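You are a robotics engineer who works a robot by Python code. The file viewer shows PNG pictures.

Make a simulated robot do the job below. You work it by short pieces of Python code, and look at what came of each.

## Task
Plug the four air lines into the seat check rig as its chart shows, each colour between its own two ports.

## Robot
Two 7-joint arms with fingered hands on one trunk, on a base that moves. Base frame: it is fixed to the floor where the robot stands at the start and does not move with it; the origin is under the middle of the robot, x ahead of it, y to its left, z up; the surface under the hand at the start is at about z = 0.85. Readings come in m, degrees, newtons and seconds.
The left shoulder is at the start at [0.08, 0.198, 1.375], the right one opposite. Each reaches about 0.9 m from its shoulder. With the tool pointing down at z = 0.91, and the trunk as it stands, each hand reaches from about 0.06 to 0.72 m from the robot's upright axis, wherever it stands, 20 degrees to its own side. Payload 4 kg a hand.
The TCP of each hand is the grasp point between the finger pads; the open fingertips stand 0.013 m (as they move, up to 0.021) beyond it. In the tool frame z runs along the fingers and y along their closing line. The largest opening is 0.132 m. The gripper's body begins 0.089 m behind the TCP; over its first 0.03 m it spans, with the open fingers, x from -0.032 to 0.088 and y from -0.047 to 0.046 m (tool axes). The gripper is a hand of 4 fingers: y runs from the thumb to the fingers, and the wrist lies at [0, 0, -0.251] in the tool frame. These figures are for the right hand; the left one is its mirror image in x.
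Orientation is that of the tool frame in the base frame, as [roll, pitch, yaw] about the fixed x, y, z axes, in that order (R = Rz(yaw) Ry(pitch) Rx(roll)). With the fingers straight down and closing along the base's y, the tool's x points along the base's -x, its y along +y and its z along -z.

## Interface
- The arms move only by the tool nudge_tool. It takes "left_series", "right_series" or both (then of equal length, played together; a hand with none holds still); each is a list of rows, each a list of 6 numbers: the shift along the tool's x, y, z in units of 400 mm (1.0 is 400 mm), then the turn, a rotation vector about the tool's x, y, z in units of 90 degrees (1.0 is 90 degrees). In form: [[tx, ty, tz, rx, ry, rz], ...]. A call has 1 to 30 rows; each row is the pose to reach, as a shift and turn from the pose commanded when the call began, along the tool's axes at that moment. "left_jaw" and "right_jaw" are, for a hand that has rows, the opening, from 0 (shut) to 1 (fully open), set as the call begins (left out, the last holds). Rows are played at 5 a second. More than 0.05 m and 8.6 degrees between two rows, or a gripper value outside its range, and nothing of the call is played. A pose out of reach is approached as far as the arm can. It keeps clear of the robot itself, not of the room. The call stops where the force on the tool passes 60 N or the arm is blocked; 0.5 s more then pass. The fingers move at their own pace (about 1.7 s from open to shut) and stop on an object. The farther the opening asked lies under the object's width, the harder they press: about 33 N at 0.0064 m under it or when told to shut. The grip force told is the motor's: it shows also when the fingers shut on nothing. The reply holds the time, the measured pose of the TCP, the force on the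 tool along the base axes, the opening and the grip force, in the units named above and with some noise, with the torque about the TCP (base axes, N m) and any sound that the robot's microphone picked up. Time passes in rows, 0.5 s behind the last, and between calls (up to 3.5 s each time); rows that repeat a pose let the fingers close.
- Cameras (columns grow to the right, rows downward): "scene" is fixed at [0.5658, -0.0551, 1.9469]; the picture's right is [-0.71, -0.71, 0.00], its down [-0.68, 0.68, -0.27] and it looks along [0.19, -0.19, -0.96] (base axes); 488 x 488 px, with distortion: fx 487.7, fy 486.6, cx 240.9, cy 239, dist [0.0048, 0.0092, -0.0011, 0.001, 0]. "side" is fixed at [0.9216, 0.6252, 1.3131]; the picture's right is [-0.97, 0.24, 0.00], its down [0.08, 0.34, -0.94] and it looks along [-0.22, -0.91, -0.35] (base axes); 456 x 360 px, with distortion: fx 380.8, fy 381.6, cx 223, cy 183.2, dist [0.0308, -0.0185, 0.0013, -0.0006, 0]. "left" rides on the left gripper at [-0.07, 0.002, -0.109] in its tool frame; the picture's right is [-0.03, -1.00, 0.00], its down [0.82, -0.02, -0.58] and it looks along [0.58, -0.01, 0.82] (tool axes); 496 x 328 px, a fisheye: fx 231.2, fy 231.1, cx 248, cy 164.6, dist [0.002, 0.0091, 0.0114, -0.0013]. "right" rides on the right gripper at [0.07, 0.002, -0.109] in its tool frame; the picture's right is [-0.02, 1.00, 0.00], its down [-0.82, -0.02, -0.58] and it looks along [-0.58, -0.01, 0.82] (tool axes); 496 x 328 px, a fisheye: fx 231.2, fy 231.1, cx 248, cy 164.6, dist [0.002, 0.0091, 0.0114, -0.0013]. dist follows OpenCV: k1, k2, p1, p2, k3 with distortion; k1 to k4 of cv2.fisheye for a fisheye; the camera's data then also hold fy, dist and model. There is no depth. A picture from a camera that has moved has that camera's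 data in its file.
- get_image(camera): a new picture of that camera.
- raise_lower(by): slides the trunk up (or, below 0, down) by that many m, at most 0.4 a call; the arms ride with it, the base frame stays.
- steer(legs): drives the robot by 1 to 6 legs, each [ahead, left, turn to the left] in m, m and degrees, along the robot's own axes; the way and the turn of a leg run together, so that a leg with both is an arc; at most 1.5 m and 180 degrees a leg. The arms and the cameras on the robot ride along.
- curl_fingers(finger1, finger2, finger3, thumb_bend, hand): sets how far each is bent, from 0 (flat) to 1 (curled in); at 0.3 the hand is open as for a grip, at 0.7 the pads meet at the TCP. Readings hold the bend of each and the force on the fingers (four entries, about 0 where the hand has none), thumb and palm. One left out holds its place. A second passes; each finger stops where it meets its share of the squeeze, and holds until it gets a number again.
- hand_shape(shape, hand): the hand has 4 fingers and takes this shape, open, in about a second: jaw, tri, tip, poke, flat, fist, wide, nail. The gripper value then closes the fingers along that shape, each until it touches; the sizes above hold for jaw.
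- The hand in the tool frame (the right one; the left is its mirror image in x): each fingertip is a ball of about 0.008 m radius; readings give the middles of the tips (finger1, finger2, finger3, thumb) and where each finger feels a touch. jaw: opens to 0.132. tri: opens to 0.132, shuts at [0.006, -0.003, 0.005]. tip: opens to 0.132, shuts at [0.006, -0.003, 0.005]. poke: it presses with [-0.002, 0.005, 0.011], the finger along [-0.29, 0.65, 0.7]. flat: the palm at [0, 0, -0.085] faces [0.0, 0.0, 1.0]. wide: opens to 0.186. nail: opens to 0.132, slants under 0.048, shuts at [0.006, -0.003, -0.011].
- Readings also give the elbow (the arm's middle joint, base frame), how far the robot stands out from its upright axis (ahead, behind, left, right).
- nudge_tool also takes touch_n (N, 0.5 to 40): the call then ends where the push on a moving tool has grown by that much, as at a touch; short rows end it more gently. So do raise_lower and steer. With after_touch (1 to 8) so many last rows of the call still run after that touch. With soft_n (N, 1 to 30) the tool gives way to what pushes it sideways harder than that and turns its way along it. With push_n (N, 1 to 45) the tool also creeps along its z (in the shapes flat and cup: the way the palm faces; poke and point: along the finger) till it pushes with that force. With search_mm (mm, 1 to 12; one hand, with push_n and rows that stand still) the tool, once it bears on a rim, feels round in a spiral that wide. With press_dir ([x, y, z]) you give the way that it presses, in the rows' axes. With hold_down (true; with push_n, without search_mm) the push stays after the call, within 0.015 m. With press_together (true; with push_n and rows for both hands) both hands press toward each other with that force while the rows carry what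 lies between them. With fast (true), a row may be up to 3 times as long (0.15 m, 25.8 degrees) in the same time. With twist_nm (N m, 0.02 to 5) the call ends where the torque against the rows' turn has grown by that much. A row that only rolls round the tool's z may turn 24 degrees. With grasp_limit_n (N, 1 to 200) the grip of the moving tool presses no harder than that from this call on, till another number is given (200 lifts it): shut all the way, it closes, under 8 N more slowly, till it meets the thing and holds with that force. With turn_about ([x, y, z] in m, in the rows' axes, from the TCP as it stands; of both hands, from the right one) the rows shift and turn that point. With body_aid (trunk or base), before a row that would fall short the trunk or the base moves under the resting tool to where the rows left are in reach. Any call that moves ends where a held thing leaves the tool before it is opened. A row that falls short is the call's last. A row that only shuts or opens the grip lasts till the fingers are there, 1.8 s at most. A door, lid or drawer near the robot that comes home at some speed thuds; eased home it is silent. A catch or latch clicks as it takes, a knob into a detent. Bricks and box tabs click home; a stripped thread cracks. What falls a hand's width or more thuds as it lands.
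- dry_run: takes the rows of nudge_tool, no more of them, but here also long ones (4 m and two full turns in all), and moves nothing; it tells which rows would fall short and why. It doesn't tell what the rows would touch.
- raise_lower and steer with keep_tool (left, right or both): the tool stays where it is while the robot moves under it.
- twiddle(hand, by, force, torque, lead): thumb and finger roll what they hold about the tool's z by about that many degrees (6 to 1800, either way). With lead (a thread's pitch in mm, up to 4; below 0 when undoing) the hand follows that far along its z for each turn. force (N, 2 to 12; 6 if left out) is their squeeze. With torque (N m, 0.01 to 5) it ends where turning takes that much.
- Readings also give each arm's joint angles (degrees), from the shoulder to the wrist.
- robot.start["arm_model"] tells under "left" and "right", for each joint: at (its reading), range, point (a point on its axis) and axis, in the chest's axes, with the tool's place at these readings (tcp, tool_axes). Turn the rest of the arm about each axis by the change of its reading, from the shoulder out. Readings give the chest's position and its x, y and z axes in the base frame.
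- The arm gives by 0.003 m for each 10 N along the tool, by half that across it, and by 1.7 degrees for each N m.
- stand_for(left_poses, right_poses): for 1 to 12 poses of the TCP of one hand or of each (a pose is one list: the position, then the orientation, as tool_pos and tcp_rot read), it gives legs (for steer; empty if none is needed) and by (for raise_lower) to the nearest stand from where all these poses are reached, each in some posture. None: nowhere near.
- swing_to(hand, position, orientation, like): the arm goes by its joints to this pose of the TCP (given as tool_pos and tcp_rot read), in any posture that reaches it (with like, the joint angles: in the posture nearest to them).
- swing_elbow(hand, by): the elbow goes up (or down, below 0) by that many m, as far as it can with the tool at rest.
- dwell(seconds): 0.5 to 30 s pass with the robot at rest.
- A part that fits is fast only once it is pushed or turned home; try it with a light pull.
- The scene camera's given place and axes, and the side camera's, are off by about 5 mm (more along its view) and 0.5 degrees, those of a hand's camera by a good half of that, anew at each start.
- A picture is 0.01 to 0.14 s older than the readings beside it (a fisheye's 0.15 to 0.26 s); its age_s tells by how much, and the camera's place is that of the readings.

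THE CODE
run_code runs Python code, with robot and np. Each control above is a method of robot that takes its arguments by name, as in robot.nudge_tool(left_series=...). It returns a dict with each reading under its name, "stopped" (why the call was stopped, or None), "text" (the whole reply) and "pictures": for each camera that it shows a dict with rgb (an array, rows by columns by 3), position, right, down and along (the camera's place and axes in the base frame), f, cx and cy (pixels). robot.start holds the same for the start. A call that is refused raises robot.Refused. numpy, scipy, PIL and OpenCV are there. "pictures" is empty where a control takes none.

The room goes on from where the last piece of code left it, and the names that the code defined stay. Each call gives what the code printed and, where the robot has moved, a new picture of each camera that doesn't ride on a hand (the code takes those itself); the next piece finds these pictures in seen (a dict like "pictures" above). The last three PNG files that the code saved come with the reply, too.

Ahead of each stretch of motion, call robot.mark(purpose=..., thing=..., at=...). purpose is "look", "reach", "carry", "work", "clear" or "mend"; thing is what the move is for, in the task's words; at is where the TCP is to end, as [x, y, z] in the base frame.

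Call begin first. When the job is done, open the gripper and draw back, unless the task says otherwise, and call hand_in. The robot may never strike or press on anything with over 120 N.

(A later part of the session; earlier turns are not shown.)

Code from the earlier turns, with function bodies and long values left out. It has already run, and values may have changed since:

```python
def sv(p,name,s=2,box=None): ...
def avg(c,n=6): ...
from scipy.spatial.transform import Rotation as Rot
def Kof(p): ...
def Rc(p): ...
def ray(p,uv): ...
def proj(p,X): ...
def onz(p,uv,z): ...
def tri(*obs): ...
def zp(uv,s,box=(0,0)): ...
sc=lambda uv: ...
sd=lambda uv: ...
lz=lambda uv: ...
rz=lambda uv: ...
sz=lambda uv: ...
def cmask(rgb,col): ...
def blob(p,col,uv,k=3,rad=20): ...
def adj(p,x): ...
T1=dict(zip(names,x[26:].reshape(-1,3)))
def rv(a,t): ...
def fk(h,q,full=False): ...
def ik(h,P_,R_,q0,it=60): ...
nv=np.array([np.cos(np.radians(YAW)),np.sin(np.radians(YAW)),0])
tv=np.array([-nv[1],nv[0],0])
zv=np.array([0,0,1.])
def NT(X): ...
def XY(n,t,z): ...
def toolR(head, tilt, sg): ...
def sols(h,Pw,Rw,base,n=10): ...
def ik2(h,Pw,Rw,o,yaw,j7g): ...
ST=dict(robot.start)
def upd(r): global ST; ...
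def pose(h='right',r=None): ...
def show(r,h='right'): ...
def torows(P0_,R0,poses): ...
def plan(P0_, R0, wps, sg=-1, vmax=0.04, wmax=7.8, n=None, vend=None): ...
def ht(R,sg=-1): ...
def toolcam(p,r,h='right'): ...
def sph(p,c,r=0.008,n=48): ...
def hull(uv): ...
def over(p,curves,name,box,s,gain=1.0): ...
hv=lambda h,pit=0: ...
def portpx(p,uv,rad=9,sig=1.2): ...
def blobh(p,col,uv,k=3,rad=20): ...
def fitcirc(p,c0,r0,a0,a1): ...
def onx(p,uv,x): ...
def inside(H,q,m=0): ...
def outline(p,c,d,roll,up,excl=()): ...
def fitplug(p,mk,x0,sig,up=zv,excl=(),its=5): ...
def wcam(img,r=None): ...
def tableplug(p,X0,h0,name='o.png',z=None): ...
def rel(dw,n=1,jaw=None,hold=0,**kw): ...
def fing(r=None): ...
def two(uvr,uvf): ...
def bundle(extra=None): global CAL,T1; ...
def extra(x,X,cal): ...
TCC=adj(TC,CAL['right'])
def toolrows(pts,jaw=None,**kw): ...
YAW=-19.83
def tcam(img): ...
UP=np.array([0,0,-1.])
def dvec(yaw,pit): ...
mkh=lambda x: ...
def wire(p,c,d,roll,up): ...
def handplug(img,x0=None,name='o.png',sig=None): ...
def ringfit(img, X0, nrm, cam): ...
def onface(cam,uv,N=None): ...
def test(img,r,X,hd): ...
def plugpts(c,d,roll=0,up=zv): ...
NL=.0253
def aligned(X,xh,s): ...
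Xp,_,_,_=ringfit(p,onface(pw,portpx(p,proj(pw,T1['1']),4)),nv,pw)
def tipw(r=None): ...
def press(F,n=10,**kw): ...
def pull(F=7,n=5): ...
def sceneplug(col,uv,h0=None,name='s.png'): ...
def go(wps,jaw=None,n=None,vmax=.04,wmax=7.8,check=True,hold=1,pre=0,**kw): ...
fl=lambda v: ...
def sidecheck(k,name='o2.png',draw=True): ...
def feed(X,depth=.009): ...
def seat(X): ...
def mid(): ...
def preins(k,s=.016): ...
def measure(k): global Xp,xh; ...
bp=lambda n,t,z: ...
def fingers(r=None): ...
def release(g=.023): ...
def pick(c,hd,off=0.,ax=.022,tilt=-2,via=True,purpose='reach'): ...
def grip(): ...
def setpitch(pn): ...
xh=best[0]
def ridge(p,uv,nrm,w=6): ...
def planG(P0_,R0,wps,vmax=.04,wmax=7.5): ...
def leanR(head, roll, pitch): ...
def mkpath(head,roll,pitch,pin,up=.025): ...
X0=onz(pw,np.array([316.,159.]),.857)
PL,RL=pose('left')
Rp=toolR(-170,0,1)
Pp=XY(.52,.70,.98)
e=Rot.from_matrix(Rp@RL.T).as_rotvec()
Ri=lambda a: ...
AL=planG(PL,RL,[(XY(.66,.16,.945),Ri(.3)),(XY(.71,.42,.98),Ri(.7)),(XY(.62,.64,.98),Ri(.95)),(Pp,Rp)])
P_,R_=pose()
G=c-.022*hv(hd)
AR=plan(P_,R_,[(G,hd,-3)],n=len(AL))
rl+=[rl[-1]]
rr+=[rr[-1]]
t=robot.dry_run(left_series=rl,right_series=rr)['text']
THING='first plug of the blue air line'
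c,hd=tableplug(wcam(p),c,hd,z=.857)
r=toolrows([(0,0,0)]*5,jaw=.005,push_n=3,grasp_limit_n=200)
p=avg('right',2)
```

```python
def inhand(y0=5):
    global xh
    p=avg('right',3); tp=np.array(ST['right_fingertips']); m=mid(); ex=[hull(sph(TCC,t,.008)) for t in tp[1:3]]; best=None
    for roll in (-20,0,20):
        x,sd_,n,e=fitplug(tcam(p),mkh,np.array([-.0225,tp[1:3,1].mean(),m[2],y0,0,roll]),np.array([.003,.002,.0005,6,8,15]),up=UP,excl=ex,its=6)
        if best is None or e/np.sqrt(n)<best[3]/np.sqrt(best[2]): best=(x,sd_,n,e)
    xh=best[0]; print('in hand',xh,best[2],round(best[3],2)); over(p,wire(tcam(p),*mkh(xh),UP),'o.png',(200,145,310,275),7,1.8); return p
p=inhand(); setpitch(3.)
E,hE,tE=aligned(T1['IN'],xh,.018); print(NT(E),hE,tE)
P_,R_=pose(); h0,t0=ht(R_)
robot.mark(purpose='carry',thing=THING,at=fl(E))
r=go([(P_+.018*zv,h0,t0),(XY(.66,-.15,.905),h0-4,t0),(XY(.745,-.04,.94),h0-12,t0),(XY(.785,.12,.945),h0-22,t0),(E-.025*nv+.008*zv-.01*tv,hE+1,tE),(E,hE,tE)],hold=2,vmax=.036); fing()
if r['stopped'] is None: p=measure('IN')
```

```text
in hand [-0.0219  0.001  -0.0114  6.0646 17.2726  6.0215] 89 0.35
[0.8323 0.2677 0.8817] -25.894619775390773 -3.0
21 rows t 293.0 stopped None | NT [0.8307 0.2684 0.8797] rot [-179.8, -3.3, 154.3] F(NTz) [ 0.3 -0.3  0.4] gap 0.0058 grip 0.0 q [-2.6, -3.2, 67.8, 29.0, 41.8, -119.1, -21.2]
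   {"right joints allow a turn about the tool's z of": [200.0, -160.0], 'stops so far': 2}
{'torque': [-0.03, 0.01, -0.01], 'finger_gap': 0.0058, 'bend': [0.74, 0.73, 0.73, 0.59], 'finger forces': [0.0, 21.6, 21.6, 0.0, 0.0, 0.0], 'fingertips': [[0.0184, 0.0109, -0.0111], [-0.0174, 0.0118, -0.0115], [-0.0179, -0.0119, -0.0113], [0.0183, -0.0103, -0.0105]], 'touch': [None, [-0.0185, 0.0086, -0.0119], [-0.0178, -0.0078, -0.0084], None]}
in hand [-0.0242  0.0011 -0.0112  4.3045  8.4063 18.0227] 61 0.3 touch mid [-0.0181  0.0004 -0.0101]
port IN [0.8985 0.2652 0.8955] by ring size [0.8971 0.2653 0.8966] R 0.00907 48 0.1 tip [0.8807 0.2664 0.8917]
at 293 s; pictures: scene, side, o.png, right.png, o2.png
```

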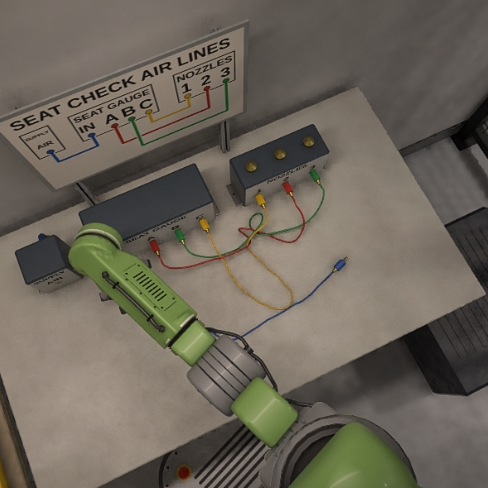

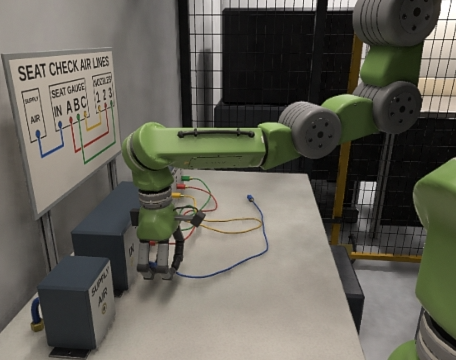

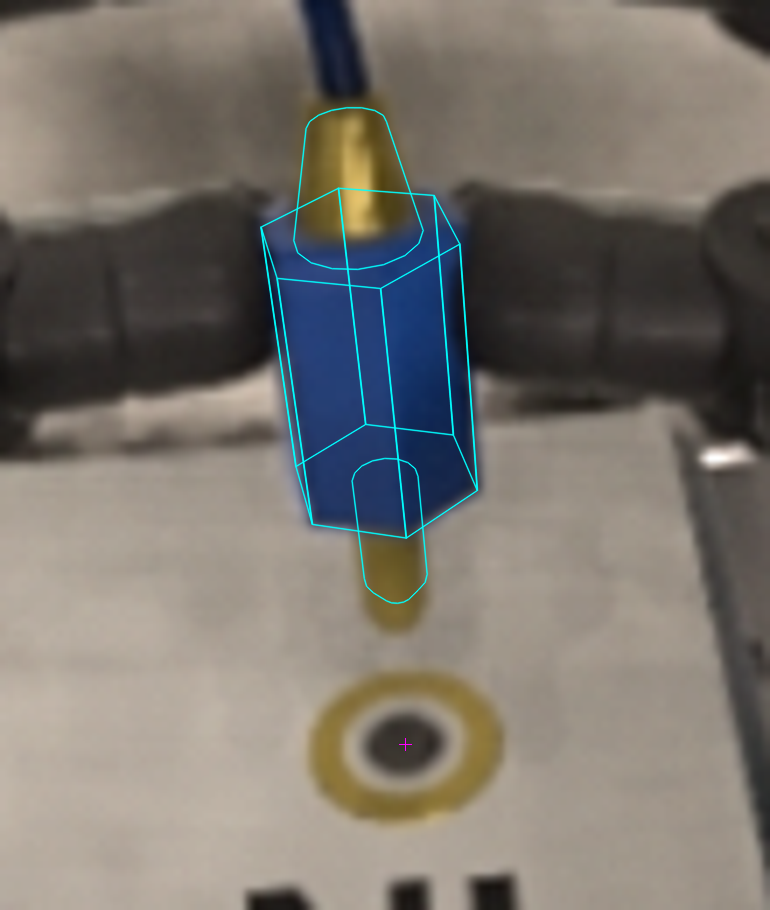

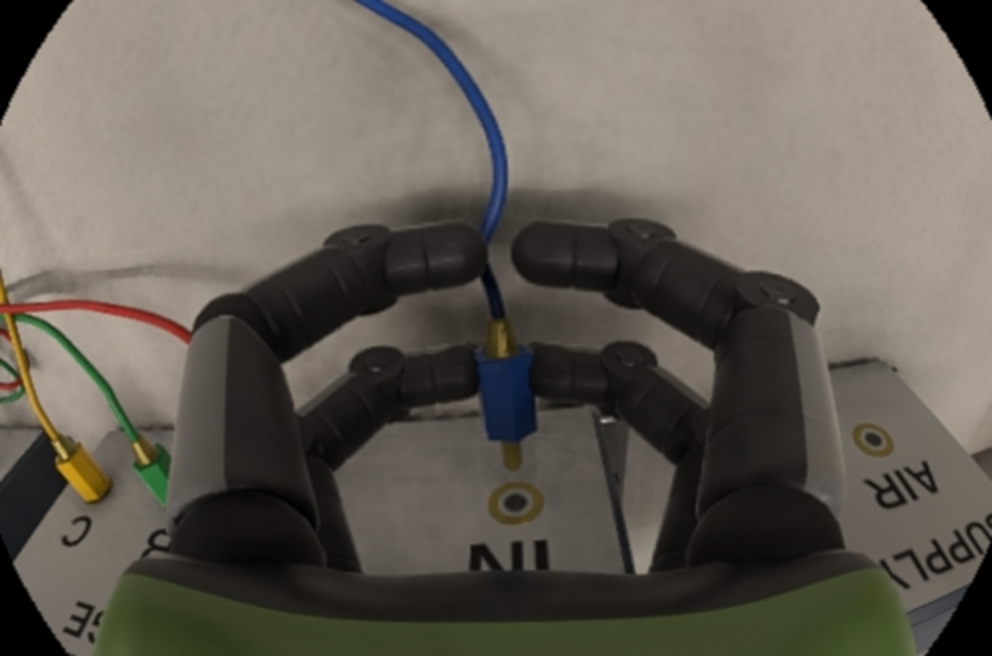

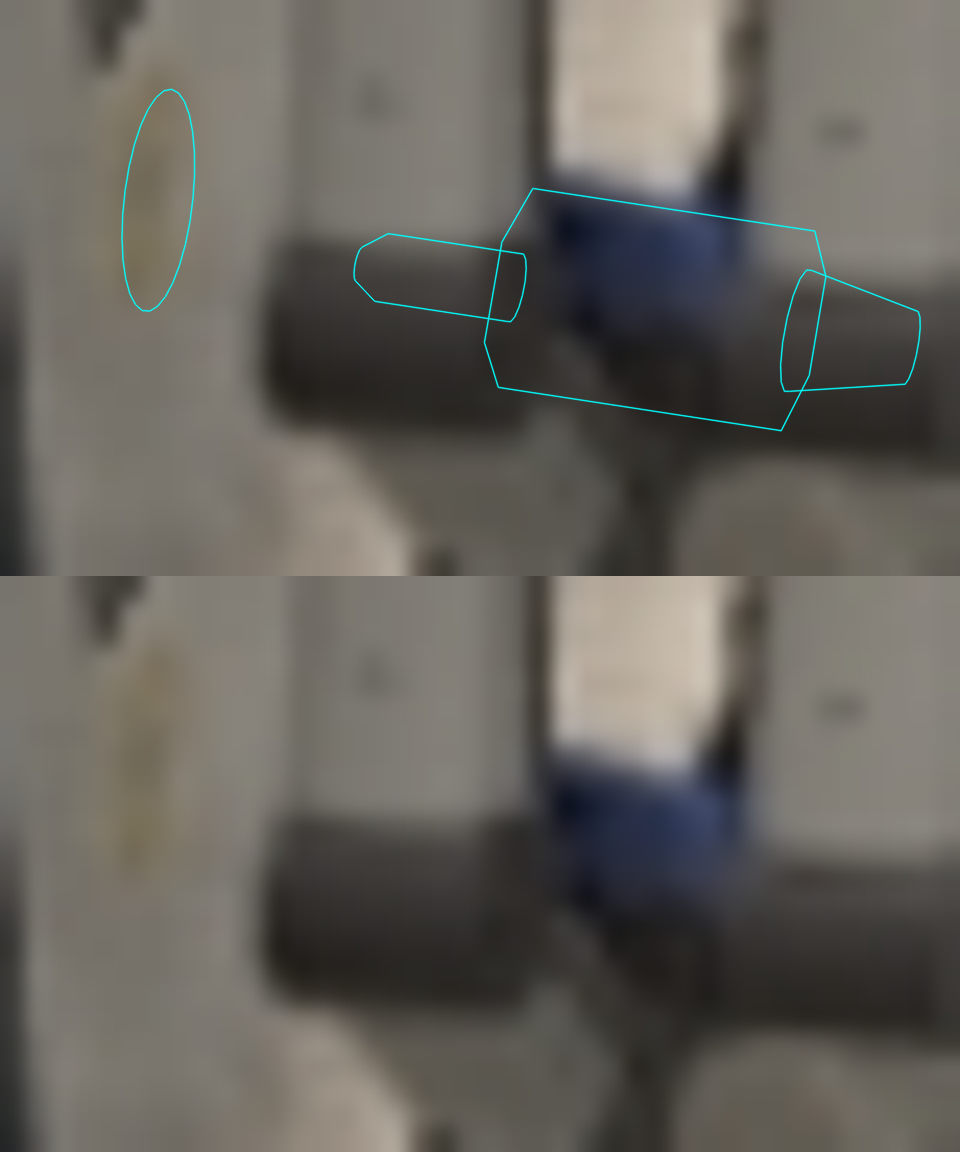

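```python
p=avg('right',6); tp=np.array(ST['right_fingertips']); m=mid(); ex=[hull(sph(TCC,t,.008)) for t in tp[1:3]]; res=[]
for pit in (10,18,26):
  for roll in (10,25):
    x,sd_,n,e=fitplug(tcam(p),mkh,np.array([-.024,.001,-.0115-pit*.0001,4,pit,roll]),np.array([.003,.002,.001,6,10,15]),up=UP,excl=ex,its=8)
    print(x,sd_,n,round(e,2)); res.append((e/np.sqrt(n),x))
res.sort(key=lambda v:v[0]); xh=res[0][1]
over(p,wire(tcam(p),*mkh(xh),UP),'o.png',(222,150,288,250),11,2.2); over(p,[],'a.png',(222,150,288,250),11,2.2)
print(xh,NL,tipw(),NT(Xp))
```

```text
[-0.0259  0.001  -0.009   5.0319 21.9503 16.7628] [0.0005 0.     0.0005 0.1563 0.8105 1.5135] 87 0.34
[-0.0259  0.001  -0.0091  5.0302 21.93   16.9176] [0.0004 0.     0.0004 0.1563 0.8044 1.4885] 88 0.34
[-0.0259  0.001  -0.009   5.0335 21.9756 16.756 ] [0.0005 0.     0.0005 0.1564 0.8089 1.5143] 87 0.35
[-0.0259  0.001  -0.009   5.0318 21.9551 16.9113] [0.0004 0.     0.0004 0.1564 0.8027 1.4892] 88 0.35
[-0.0259  0.001  -0.009   5.0368 22.0265 16.7406] [0.0005 0.     0.0005 0.1564 0.8083 1.5164] 87 0.37
[-0.0259  0.001  -0.009   5.0351 22.0053 16.8973] [0.0004 0.     0.0004 0.1564 0.8021 1.4908] 88 0.37
[-0.0259  0.001  -0.0091  5.0302 21.93   16.9176] 0.0253 [0.881  0.2665 0.8953] [0.8978 0.2652 0.8961]
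at 293 s; pictures: o.png, a.png
```

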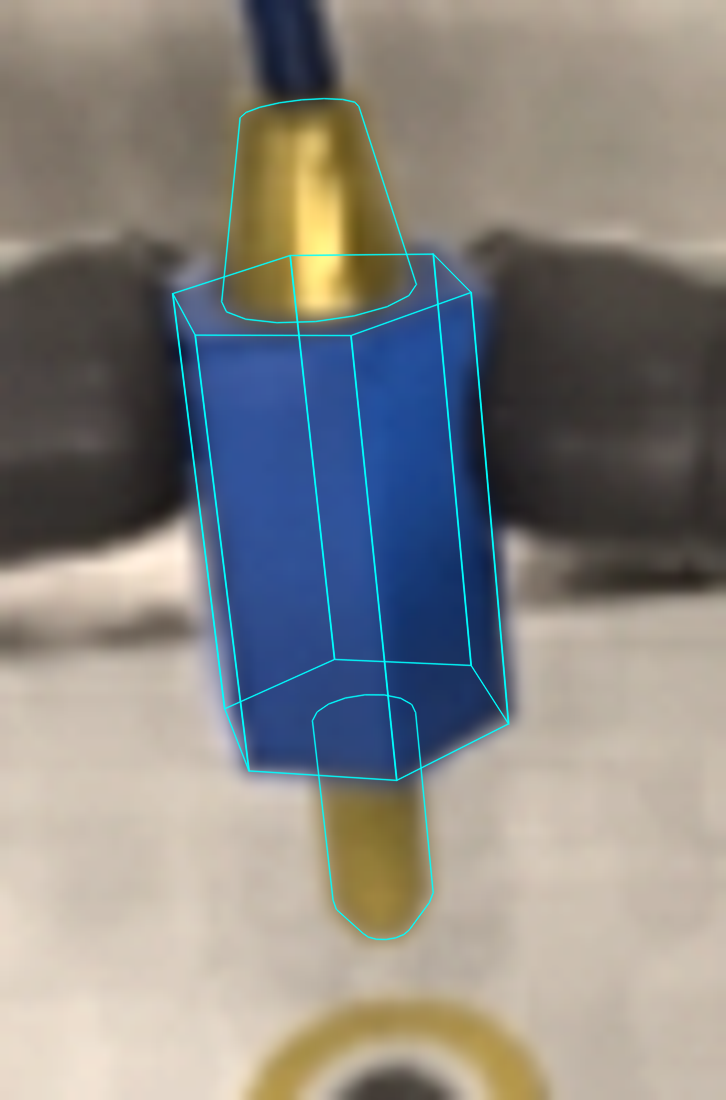

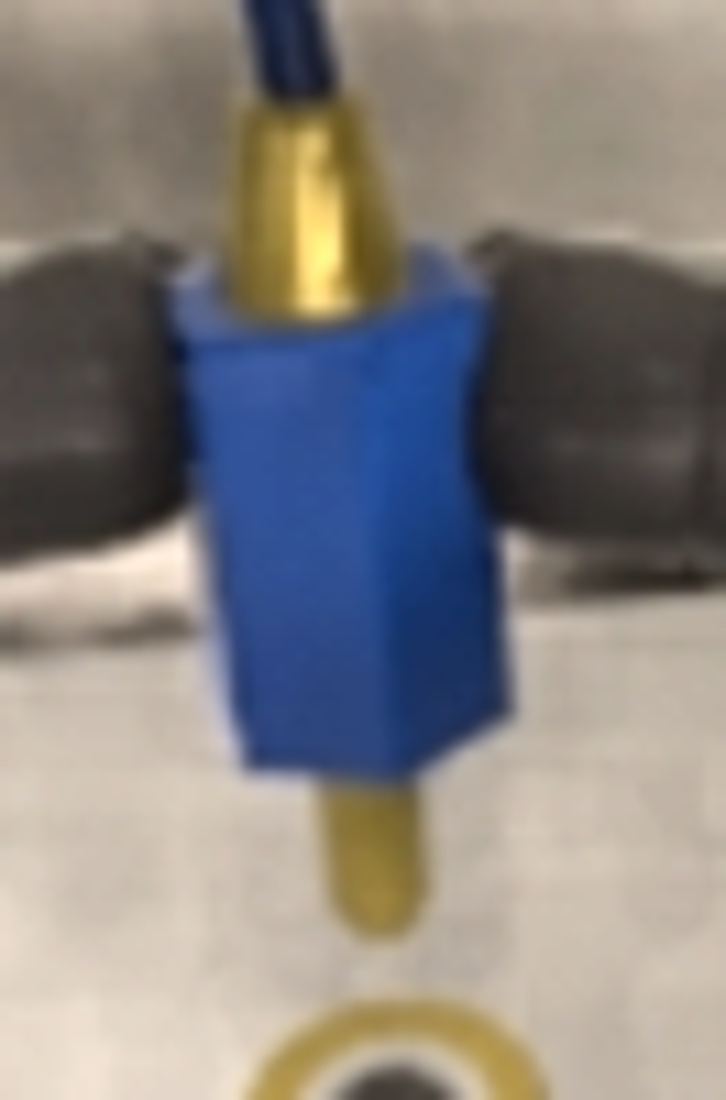

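```python
C0=TCC['position']; xh=xh.copy(); tipf=xh[:3]+NL*dvec(xh[3],xh[4]); tip=C0+.975*(tipf-C0); xh[4]=20.; xh[:3]=tip-NL*dvec(xh[3],xh[4]); print(xh,tip,tipw())
P_,R_=pose(); Rd=toolR(YAW-xh[3],-5.,-1); t0=P_+R_@tip; X=Xp+.0003*zv; s0=(X-t0)@nv; e=Rot.from_matrix(Rd@R_.T).as_rotvec()
depth=.006; n=int(np.ceil((s0+depth)/.0026)); na=max(2,int((s0-.006)/.0026)); A=[]
for i in range(1,n+1):
    a=min(1,i/na); R=Rot.from_rotvec(e*a).as_matrix()@R_; s=s0-(s0+depth)*i/n
    A.append((X-s*nv+(t0-(X-s0*nv))*(1-a)-R@tip,R))
robot.mark(purpose='work',thing=THING,at=fl(A[-1][0]+.007*nv+.008*zv))
r=upd(robot.nudge_tool(right_series=torows(P_,R_,A),touch_n=4)); show(r); fing(); print('tip',tipw(),'depth',tipw()[0]-Xp@nv)
p=avg('right',3); over(p,[],'a.png',(222,150,288,250),11,2.2)
```

```text
[-0.0227  0.001  -0.0121  5.0302 20.     16.9176] [-0.0464  0.003  -0.0207] [0.8783 0.2667 0.8977]
t 295.4 stopped stopped in row 9 (right hand): the force on the tool changed by as much as was asked; the commanded pose now lies on the row's line, as far along as the tool got | NT [0.8478 0.2665 0.8793] rot [179.8, -4.8, 154.9] F(NTz) [-1.4 -0.5  0.1] gap 0.0057 grip 0.1 q [-1.0, 3.2, 63.5, 25.5, 42.5, -118.8, -23.5]
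   {"right joints allow a turn about the tool's z of": [200.0, -160.0], 'stops so far': 2, 'stopped in row 9 (right hand)': "the force on the tool changed by as much as was asked; the commanded pose now lies on the row's line, as far along as the tool got"}
{'torque': [-0.01, 0.0, 0.01], 'finger_gap': 0.0057, 'bend': [0.74, 0.73, 0.73, 0.59], 'finger forces': [0.1, 23.8, 24.1, 0.0, 0.0, 0.0], 'fingertips': [[0.0184, 0.0109, -0.0111], [-0.0174, 0.0118, -0.0115], [-0.0179, -0.0119, -0.0113], [0.0183, -0.0103, -0.0105]], 'touch': [None, [-0.018, 0.0078, -0.0118], [-0.018, -0.0078, -0.01], None]}
tip [0.8958 0.2651 0.8961] depth -0.0019528958015561093
at 296 s; pictures: scene, side, a.png
```

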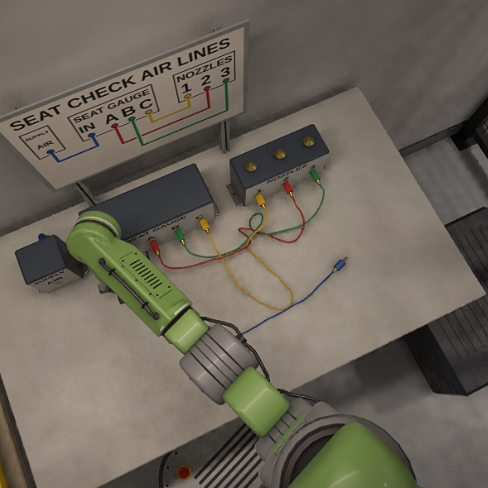

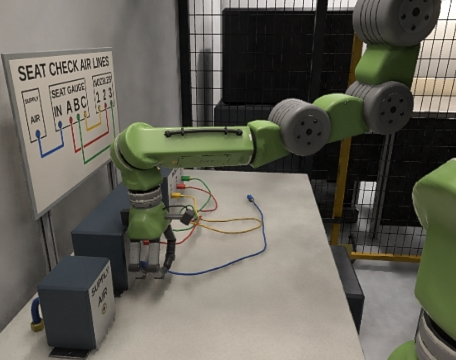

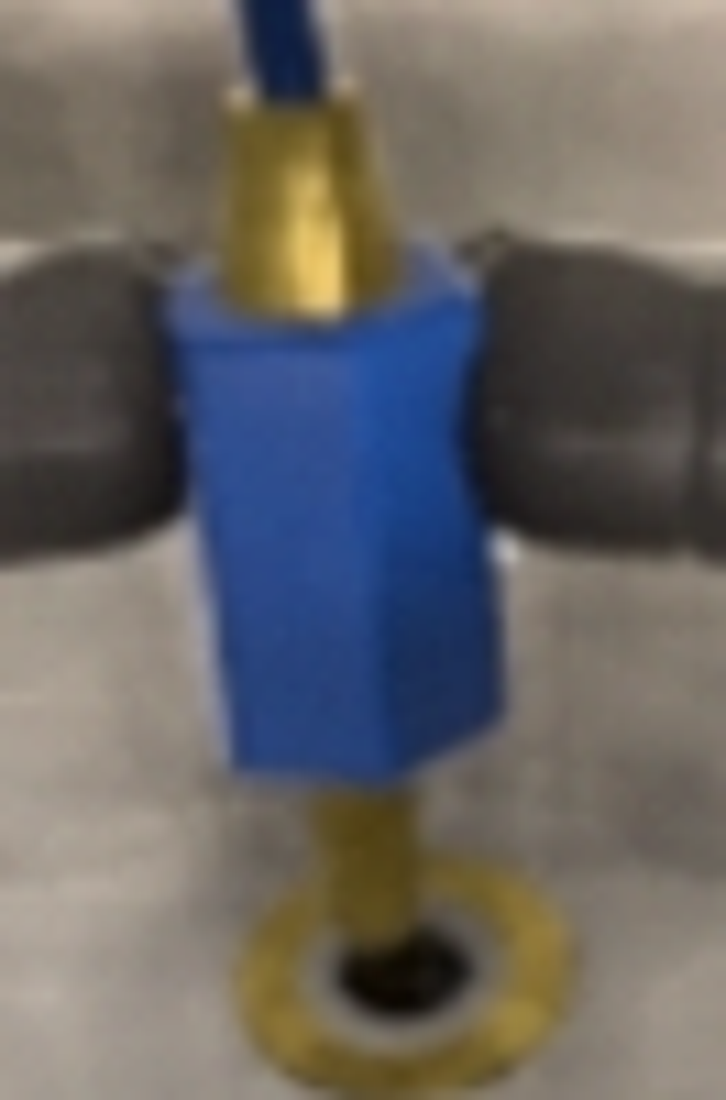

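```python
P_,R_=pose(); cor=.0036*zv+.0017*tv
offs=[-.0015*nv+.5*cor,-.0015*nv+cor,-.0005*nv+cor]+[(.002+.0022*i)*nv+cor for i in range(3)]
r=upd(robot.nudge_tool(right_series=torows(P_,R_,[(P_+o,R_) for o in offs]),touch_n=5)); show(r); fing()
print('moved',NT(pose()[0]-P_)); P_touch=P_.copy()
p=avg('right',3); over(p,[],'a.png',(222,150,288,250),11,2.2)
```

```text
t 297.5 stopped stopped in row 6 (right hand): the force on the tool changed by as much as was asked; the commanded pose now lies on the row's line, as far along as the tool got | NT [0.8495 0.2683 0.8828] rot [179.9, -4.8, 154.9] F(NTz) [-2.   0.   0.7] gap 0.0057 grip 0.0 q [-1.1, 4.2, 63.3, 24.8, 42.7, -119.1, -23.2]
   {"right joints allow a turn about the tool's z of": [200.0, -160.0], 'stops so far': 2, 'stopped in row 6 (right hand)': "the force on the tool changed by as much as was asked; the commanded pose now lies on the row's line, as far along as the tool got"}
{'torque': [-0.03, -0.01, 0.0], 'finger_gap': 0.0057, 'bend': [0.74, 0.73, 0.73, 0.59], 'finger forces': [0.0, 25.0, 25.2, 0.0, 0.0, 0.1], 'fingertips': [[0.0184, 0.0109, -0.0111], [-0.0174, 0.0118, -0.0115], [-0.0179, -0.0119, -0.0113], [0.0183, -0.0103, -0.0105]], 'touch': [None, [-0.0183, 0.007, -0.0119], [-0.0177, -0.0081, -0.0102], None]}
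moved [0.0017 0.0018 0.0035]
at 298 s; pictures: scene, side, a.png
```

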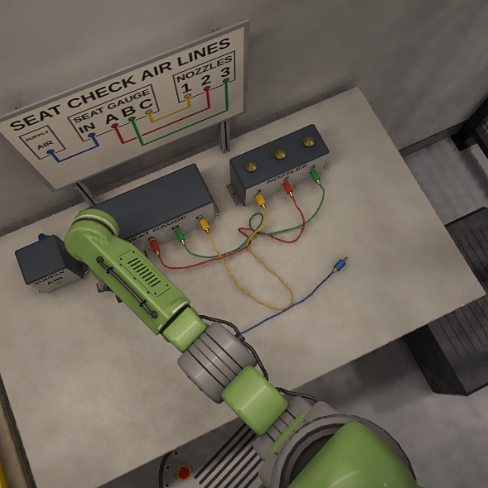

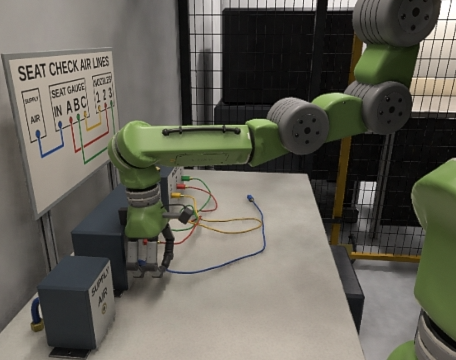

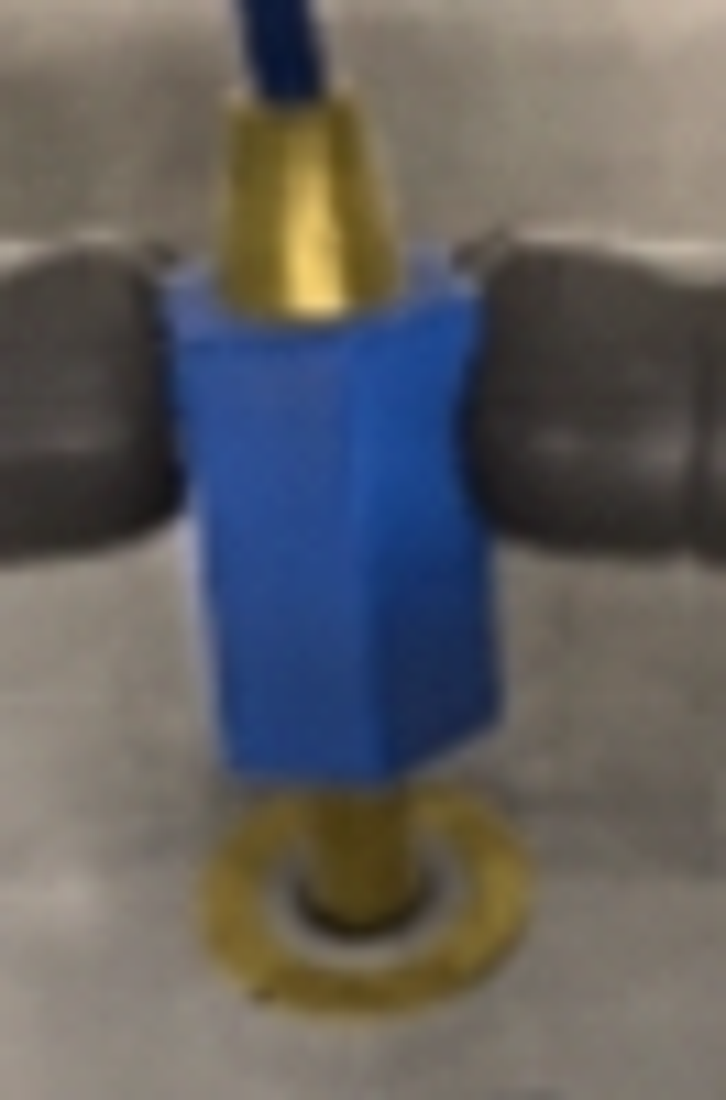

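```python
P_,R_=pose(); h0,t0=ht(R_)
A=[(P_+.0072*zv*min(1,max(0,i-1)/7),toolR(h0,t0+(-2-t0)*min(1,max(0,i-1)/7),-1)) for i in range(1,11)]
E0=R_@toolR(h0,t0,-1).T; A=[(p_,E0@R__) for p_,R__ in A]
r=upd(robot.nudge_tool(right_series=torows(P_,R_,A),push_n=10,press_dir=[float(v) for v in R_.T@nv])); show(r); fing()
print('moved',NT(pose()[0]-P_touch))
p=avg('right',3); over(p,[],'a.png',(222,150,288,250),11,2.2)
```

```text
t 300.1 stopped None | NT [0.8564 0.2675 0.887 ] rot [179.9, -2.6, 155.0] F(NTz) [-7.3  0.5 -5.7] gap 0.0059 grip 0.1 q [-1.4, 2.9, 64.2, 26.6, 41.0, -118.0, -23.9]
   {"right joints allow a turn about the tool's z of": [200.0, -160.0], 'stops so far': 2}
{'torque': [0.04, 0.18, 0.02], 'finger_gap': 0.0059, 'bend': [0.74, 0.73, 0.73, 0.59], 'finger forces': [0.1, 25.1, 24.0, 0.0, 0.0, 0.0], 'fingertips': [[0.0184, 0.0109, -0.0111], [-0.0174, 0.0118, -0.0115], [-0.0179, -0.0119, -0.0113], [0.0173, -0.0111, -0.0107]], 'touch': [None, [-0.0194, 0.007, -0.0122], [-0.0177, -0.0086, -0.0105], None]}
moved [0.0086 0.001  0.0077]
at 300 s; pictures: scene, side, a.png
```

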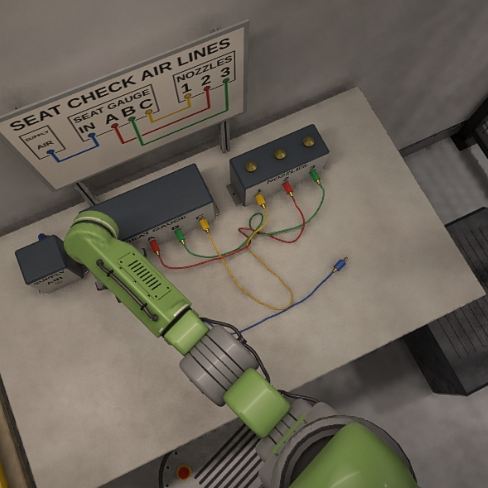

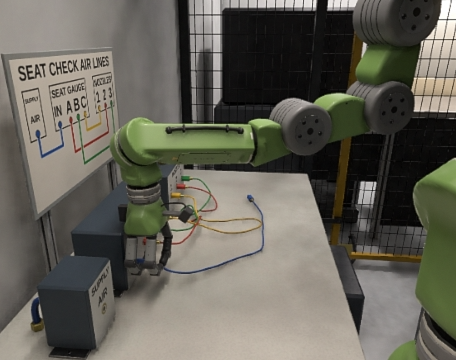

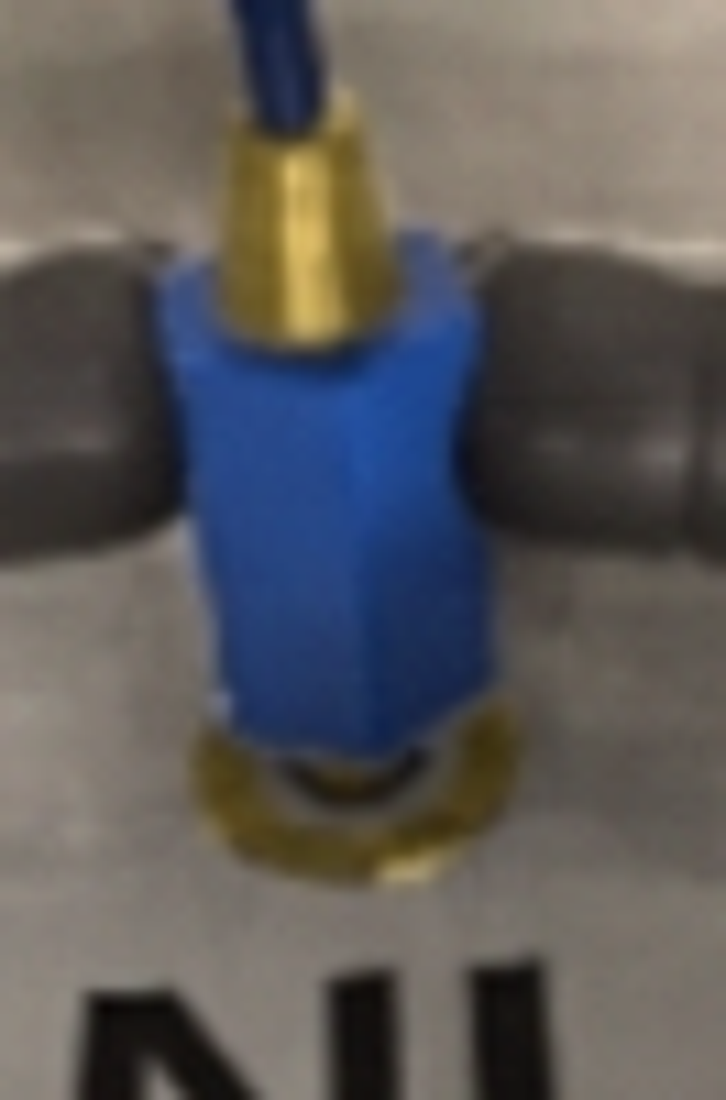

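```python
p=avg('right',5); tp=np.array(ST['right_fingertips']); ex=[hull(sph(TCC,t,.008)) for t in tp[1:3]]
pw=wcam(p); ring=hull(proj(pw,Xp+.011*(np.outer(np.cos(np.linspace(0,6.3,24)),tv)+np.outer(np.sin(np.linspace(0,6.3,24)),zv))))
for pit in (3,10):
    x,sd_,n,e=fitplug(tcam(p),mkh,np.array([-.0245,.0005,-.0095,4,pit,18]),np.array([.003,.002,.001,6,10,15]),up=UP,excl=ex,its=8); print(x,sd_,n,round(e,2))
xh=x; over(p,wire(tcam(p),*mkh(xh),UP),'o.png',(222,150,288,250),11,2.2); print(tipw(),NT(Xp))
```

```text
[-0.0236  0.0006 -0.0102  3.7476  2.0251 18.42  ] [0.0008 0.     0.0009 0.2445 2.1554 1.2738] 46 0.26
[-0.0255  0.0006 -0.0079  4.238  11.1174 17.9777] [0.0006 0.0001 0.0007 0.2304 1.2994 1.3967] 53 0.41
[0.9072 0.2654 0.8975] [0.8978 0.2652 0.8961]
at 300 s; pictures: o.png
```

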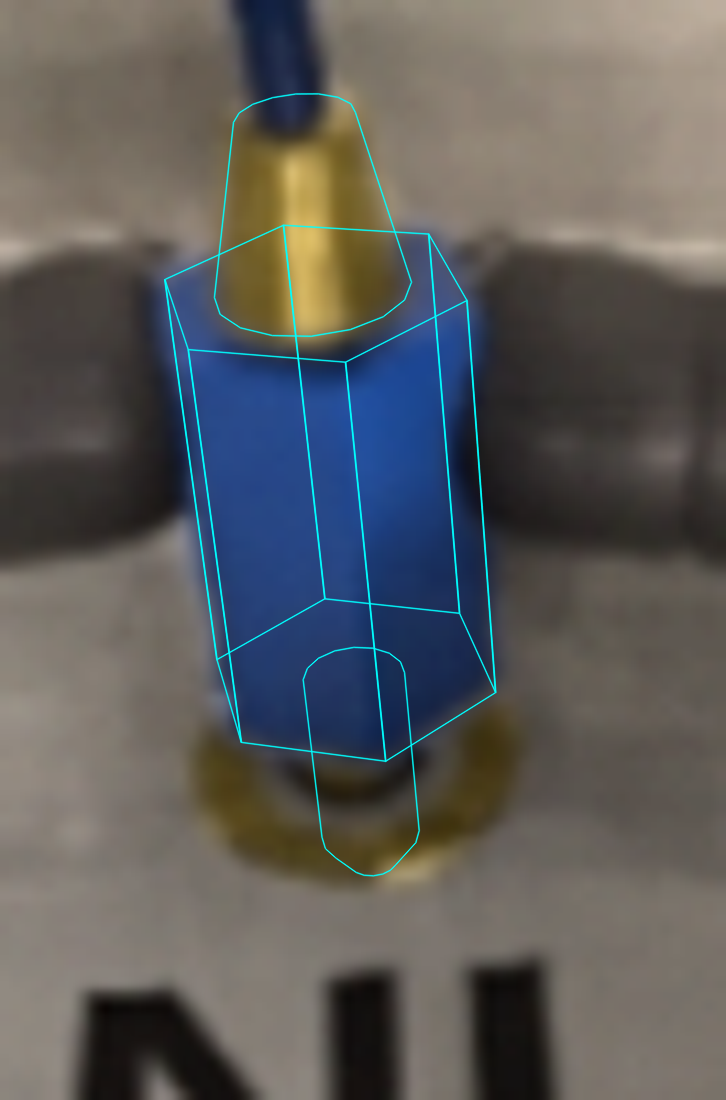

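```python
xh=np.array([-.0245,.0006,-.0092,4,6,18.]); ok=seat(Xp); fing(); p=avg('right',3); sv(p,'right.png',2)
```

```text
t 302.1 stopped None | NT [0.8621 0.2688 0.887 ] rot [180.0, -2.4, 155.2] F(NTz) [-21.4  -0.6  -1.5] gap 0.0055 grip 0.0 q [-1.0, 5.8, 61.7, 25.5, 40.4, -117.1, -24.8]
   {"right joints allow a turn about the tool's z of": [200.0, -160.0], 'heard': 'snap', 'stops so far': 2}
tip [0.9121 0.2669 0.8968]
snap True depth 0.0143
{'torque': [-0.02, -0.02, -0.01], 'finger_gap': 0.0055, 'bend': [0.74, 0.73, 0.73, 0.59], 'finger forces': [0.0, 24.7, 25.0, 0.0, 0.1, 0.0], 'fingertips': [[0.0184, 0.0109, -0.0111], [-0.0174, 0.0118, -0.0115], [-0.0179, -0.0119, -0.0113], [0.0173, -0.0111, -0.0107]], 'touch': [None, [-0.0186, 0.0071, -0.0121], [-0.0189, -0.0082, -0.0098], None]}
t 303.6 stopped None | NT [0.8588 0.2672 0.8888] rot [179.7, -2.4, 155.1] F(NTz) [ 8.2  0.6 -4.8] gap 0.005 grip 0.1 q [-1.3, 2.6, 64.9, 26.7, 41.2, -118.1, -23.8]
   {"right joints allow a turn about the tool's z of": [200.0, -160.0], 'stops so far': 2}
tip [0.9089 0.2651 0.8986]
depth after pull 0.0111
{'torque': [0.15, 0.28, 0.04], 'finger_gap': 0.005, 'bend': [0.74, 0.73, 0.73, 0.6], 'finger forces': [0.1, 25.0, 23.6, 0.1, 0.1, 0.0], 'fingertips': [[0.0184, 0.0109, -0.0111], [-0.0174, 0.0118, -0.0115], [-0.0179, -0.0119, -0.0113], [0.0178, -0.0098, -0.01]], 'touch': [None, [-0.0192, 0.0081, -0.0119], [-0.0182, -0.0082, -0.0105], None]}
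at 304 s; pictures: scene, side, o2.png, right.png
```

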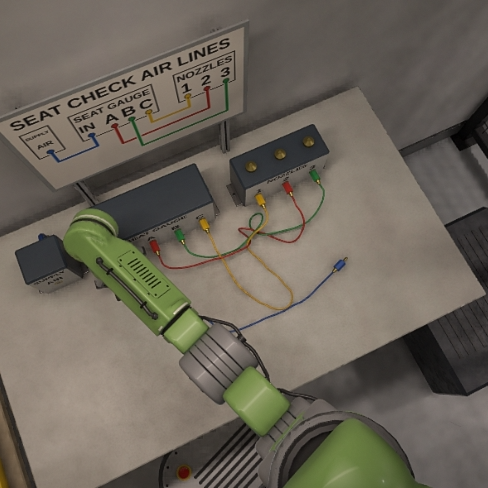

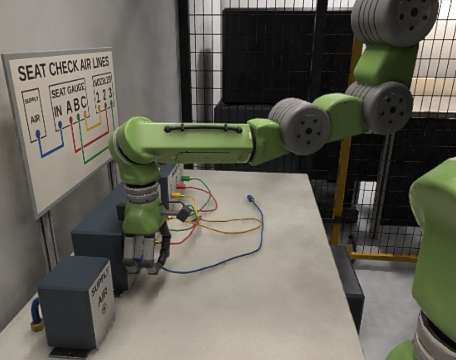

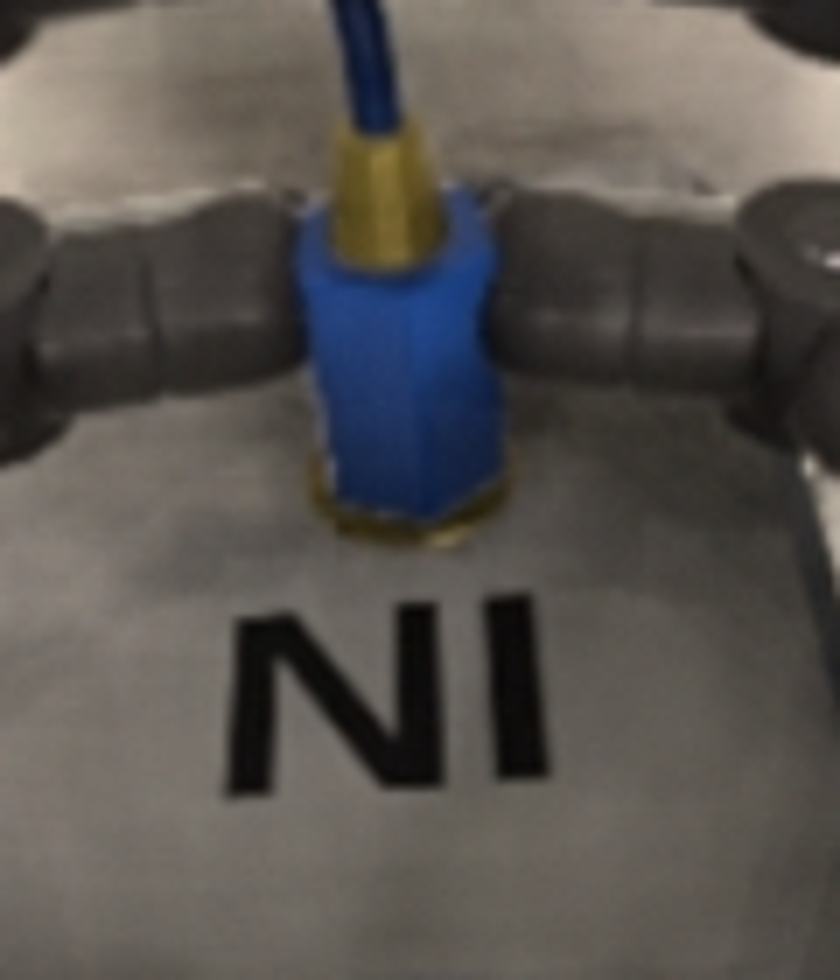

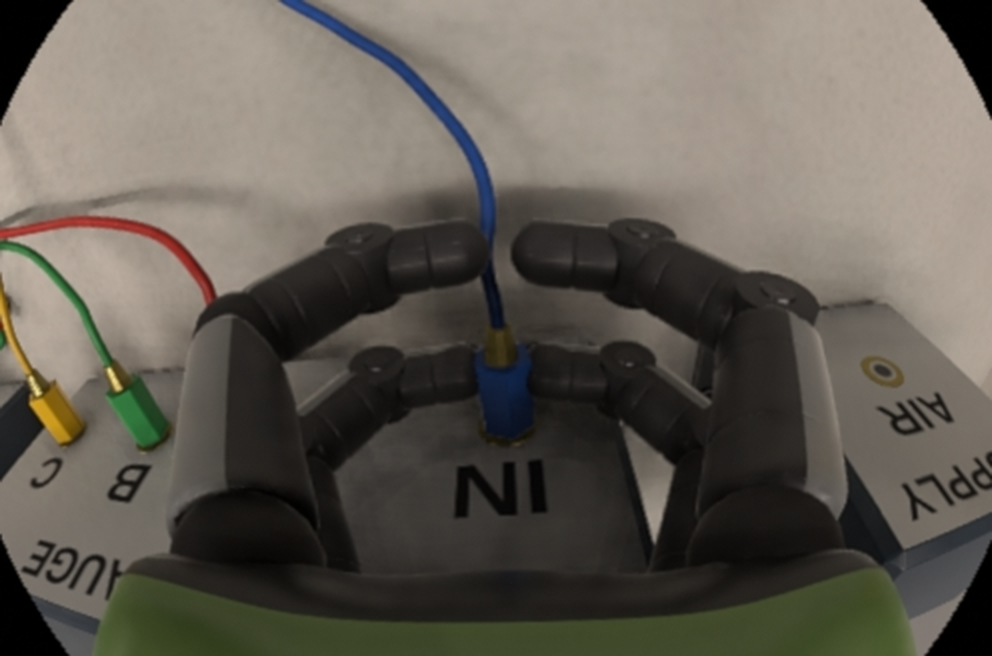

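```python
r=release(.026)
p=avg('right',1); p=avg('right',2); sv(p,'right.png',2)
res=sceneplug('b',(341,264),h0=-95)
```

```text
t 306.2 stopped None | NT [0.8587 0.2689 0.8911] rot [179.7, -2.5, 155.0] F(NTz) [-0.5 -1.2 -1.4] gap 0.0221 grip 0.1 q [-1.3, 3.2, 64.4, 26.3, 41.2, -118.1, -23.8]
   {"right joints allow a turn about the tool's z of": [200.0, -160.0], 'stops so far': 2}
{'torque': [0.01, 0.03, 0.03], 'finger_gap': 0.0221, 'bend': [0.68, 0.72, 0.72, 0.51], 'finger forces': [0.0, 0.3, 0.7, 0.0, 0.0, 0.0], 'fingertips': [[0.0185, 0.021, -0.0106], [-0.0177, 0.0151, -0.0135], [-0.0181, -0.0146, -0.0139], [0.0186, -0.0211, -0.0109]], 'touch': [None, None, [-0.0183, -0.0079, -0.0131], None]}
scene plug [ 0.6782 -0.1799  0.857 ] head 270
at 306 s; pictures: scene, side, right.png, s.png
```

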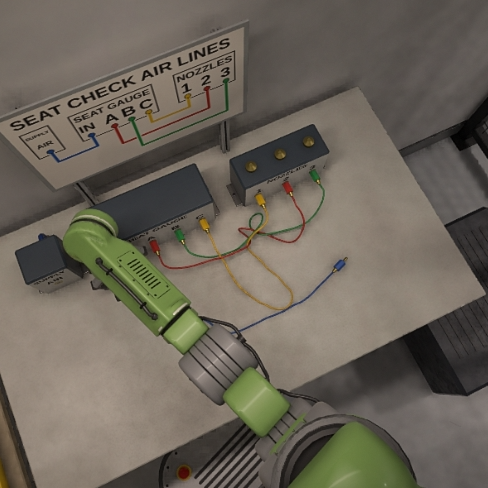

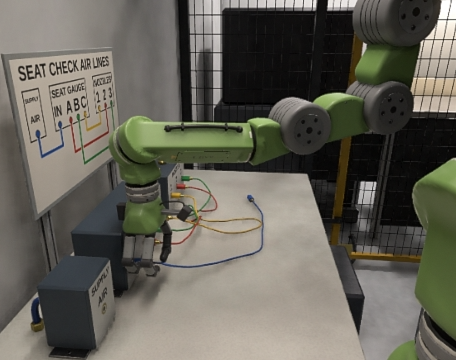

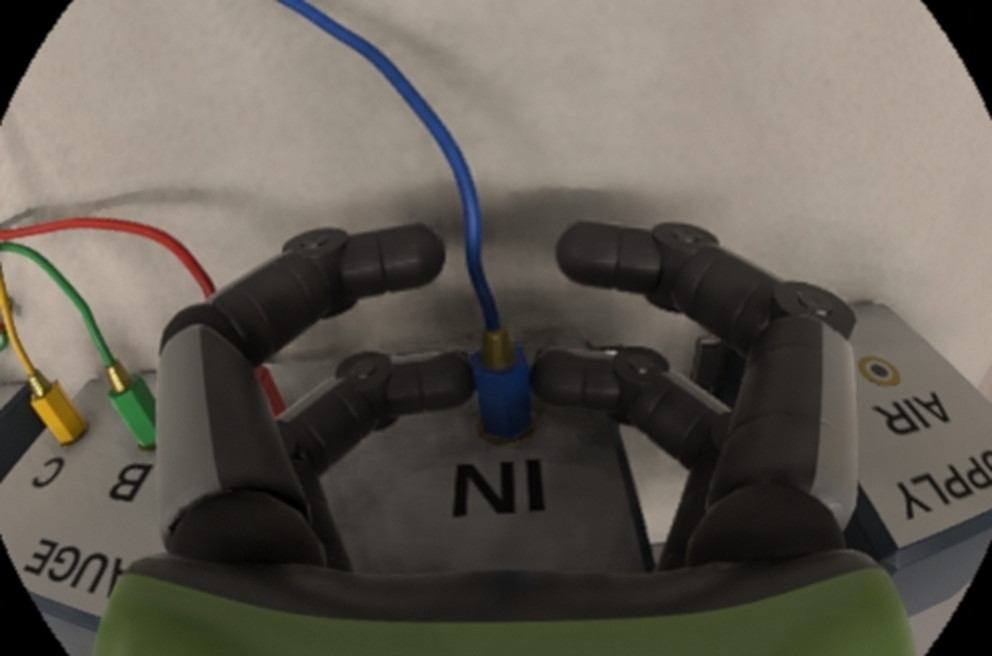

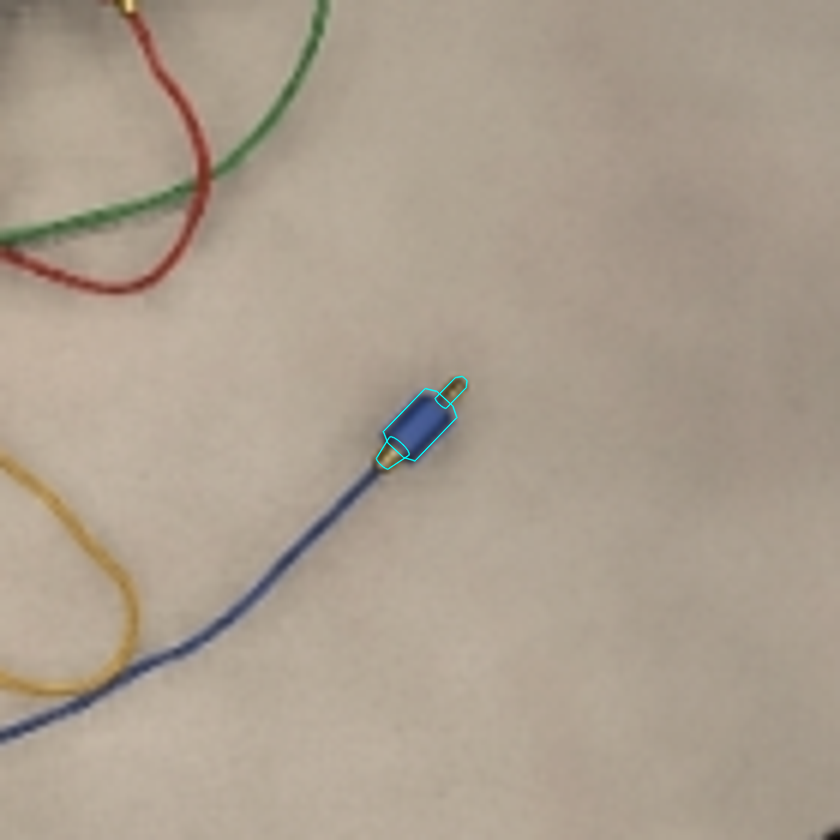

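```python
p=avg('right',3); sv(p,'right.png',5,(130,90,370,270))
print(np.array([proj(tcam(p),np.array([-.018,y,-.011])) for y in (-.021,-.013,.013,.021)]))
```

```text
[[212.6512 188.4553]
 [226.9521 188.3107]
 [274.2097 187.4117]
 [288.5717 187.0102]]
at 306 s; pictures: right.png
```

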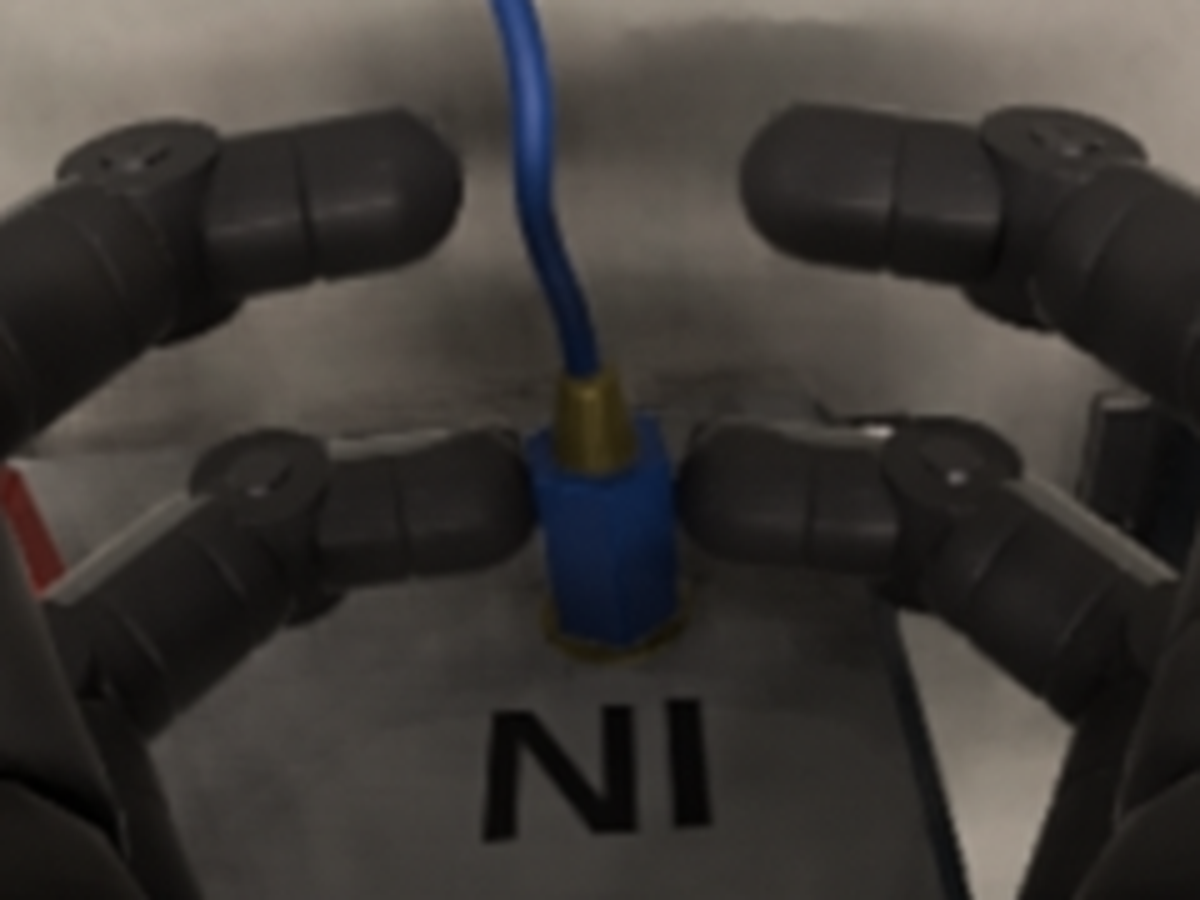

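```python
r=toolrows([(0,0,0)]*1,jaw=.034); fing()
p=avg('right',1); p=avg('right',2); sv(p,'right.png',5,(130,90,370,270))
```

```text
t 307.2 stopped None | NT [0.8584 0.269  0.8907] rot [179.7, -2.4, 155.1] F(NTz) [-0.6 -0.5 -0.3] gap 0.0319 grip 0.0 q [-1.3, 3.1, 64.4, 26.4, 41.2, -118.1, -23.8]
   {"right joints allow a turn about the tool's z of": [200.0, -160.0], 'stops so far': 2}
{'torque': [-0.02, -0.01, -0.02], 'finger_gap': 0.0319, 'bend': [0.64, 0.64, 0.64, 0.48], 'finger forces': [0.0, 0.0, 0.0, 0.1, 0.0, 0.1], 'fingertips': [[0.0183, 0.025, -0.011], [-0.0175, 0.0254, -0.0118], [-0.0179, -0.0249, -0.0111], [0.019, -0.0248, -0.011]], 'touch': [None, None, [-0.0183, -0.0079, -0.0131], None]}
at 307 s; pictures: scene, side, right.png
```

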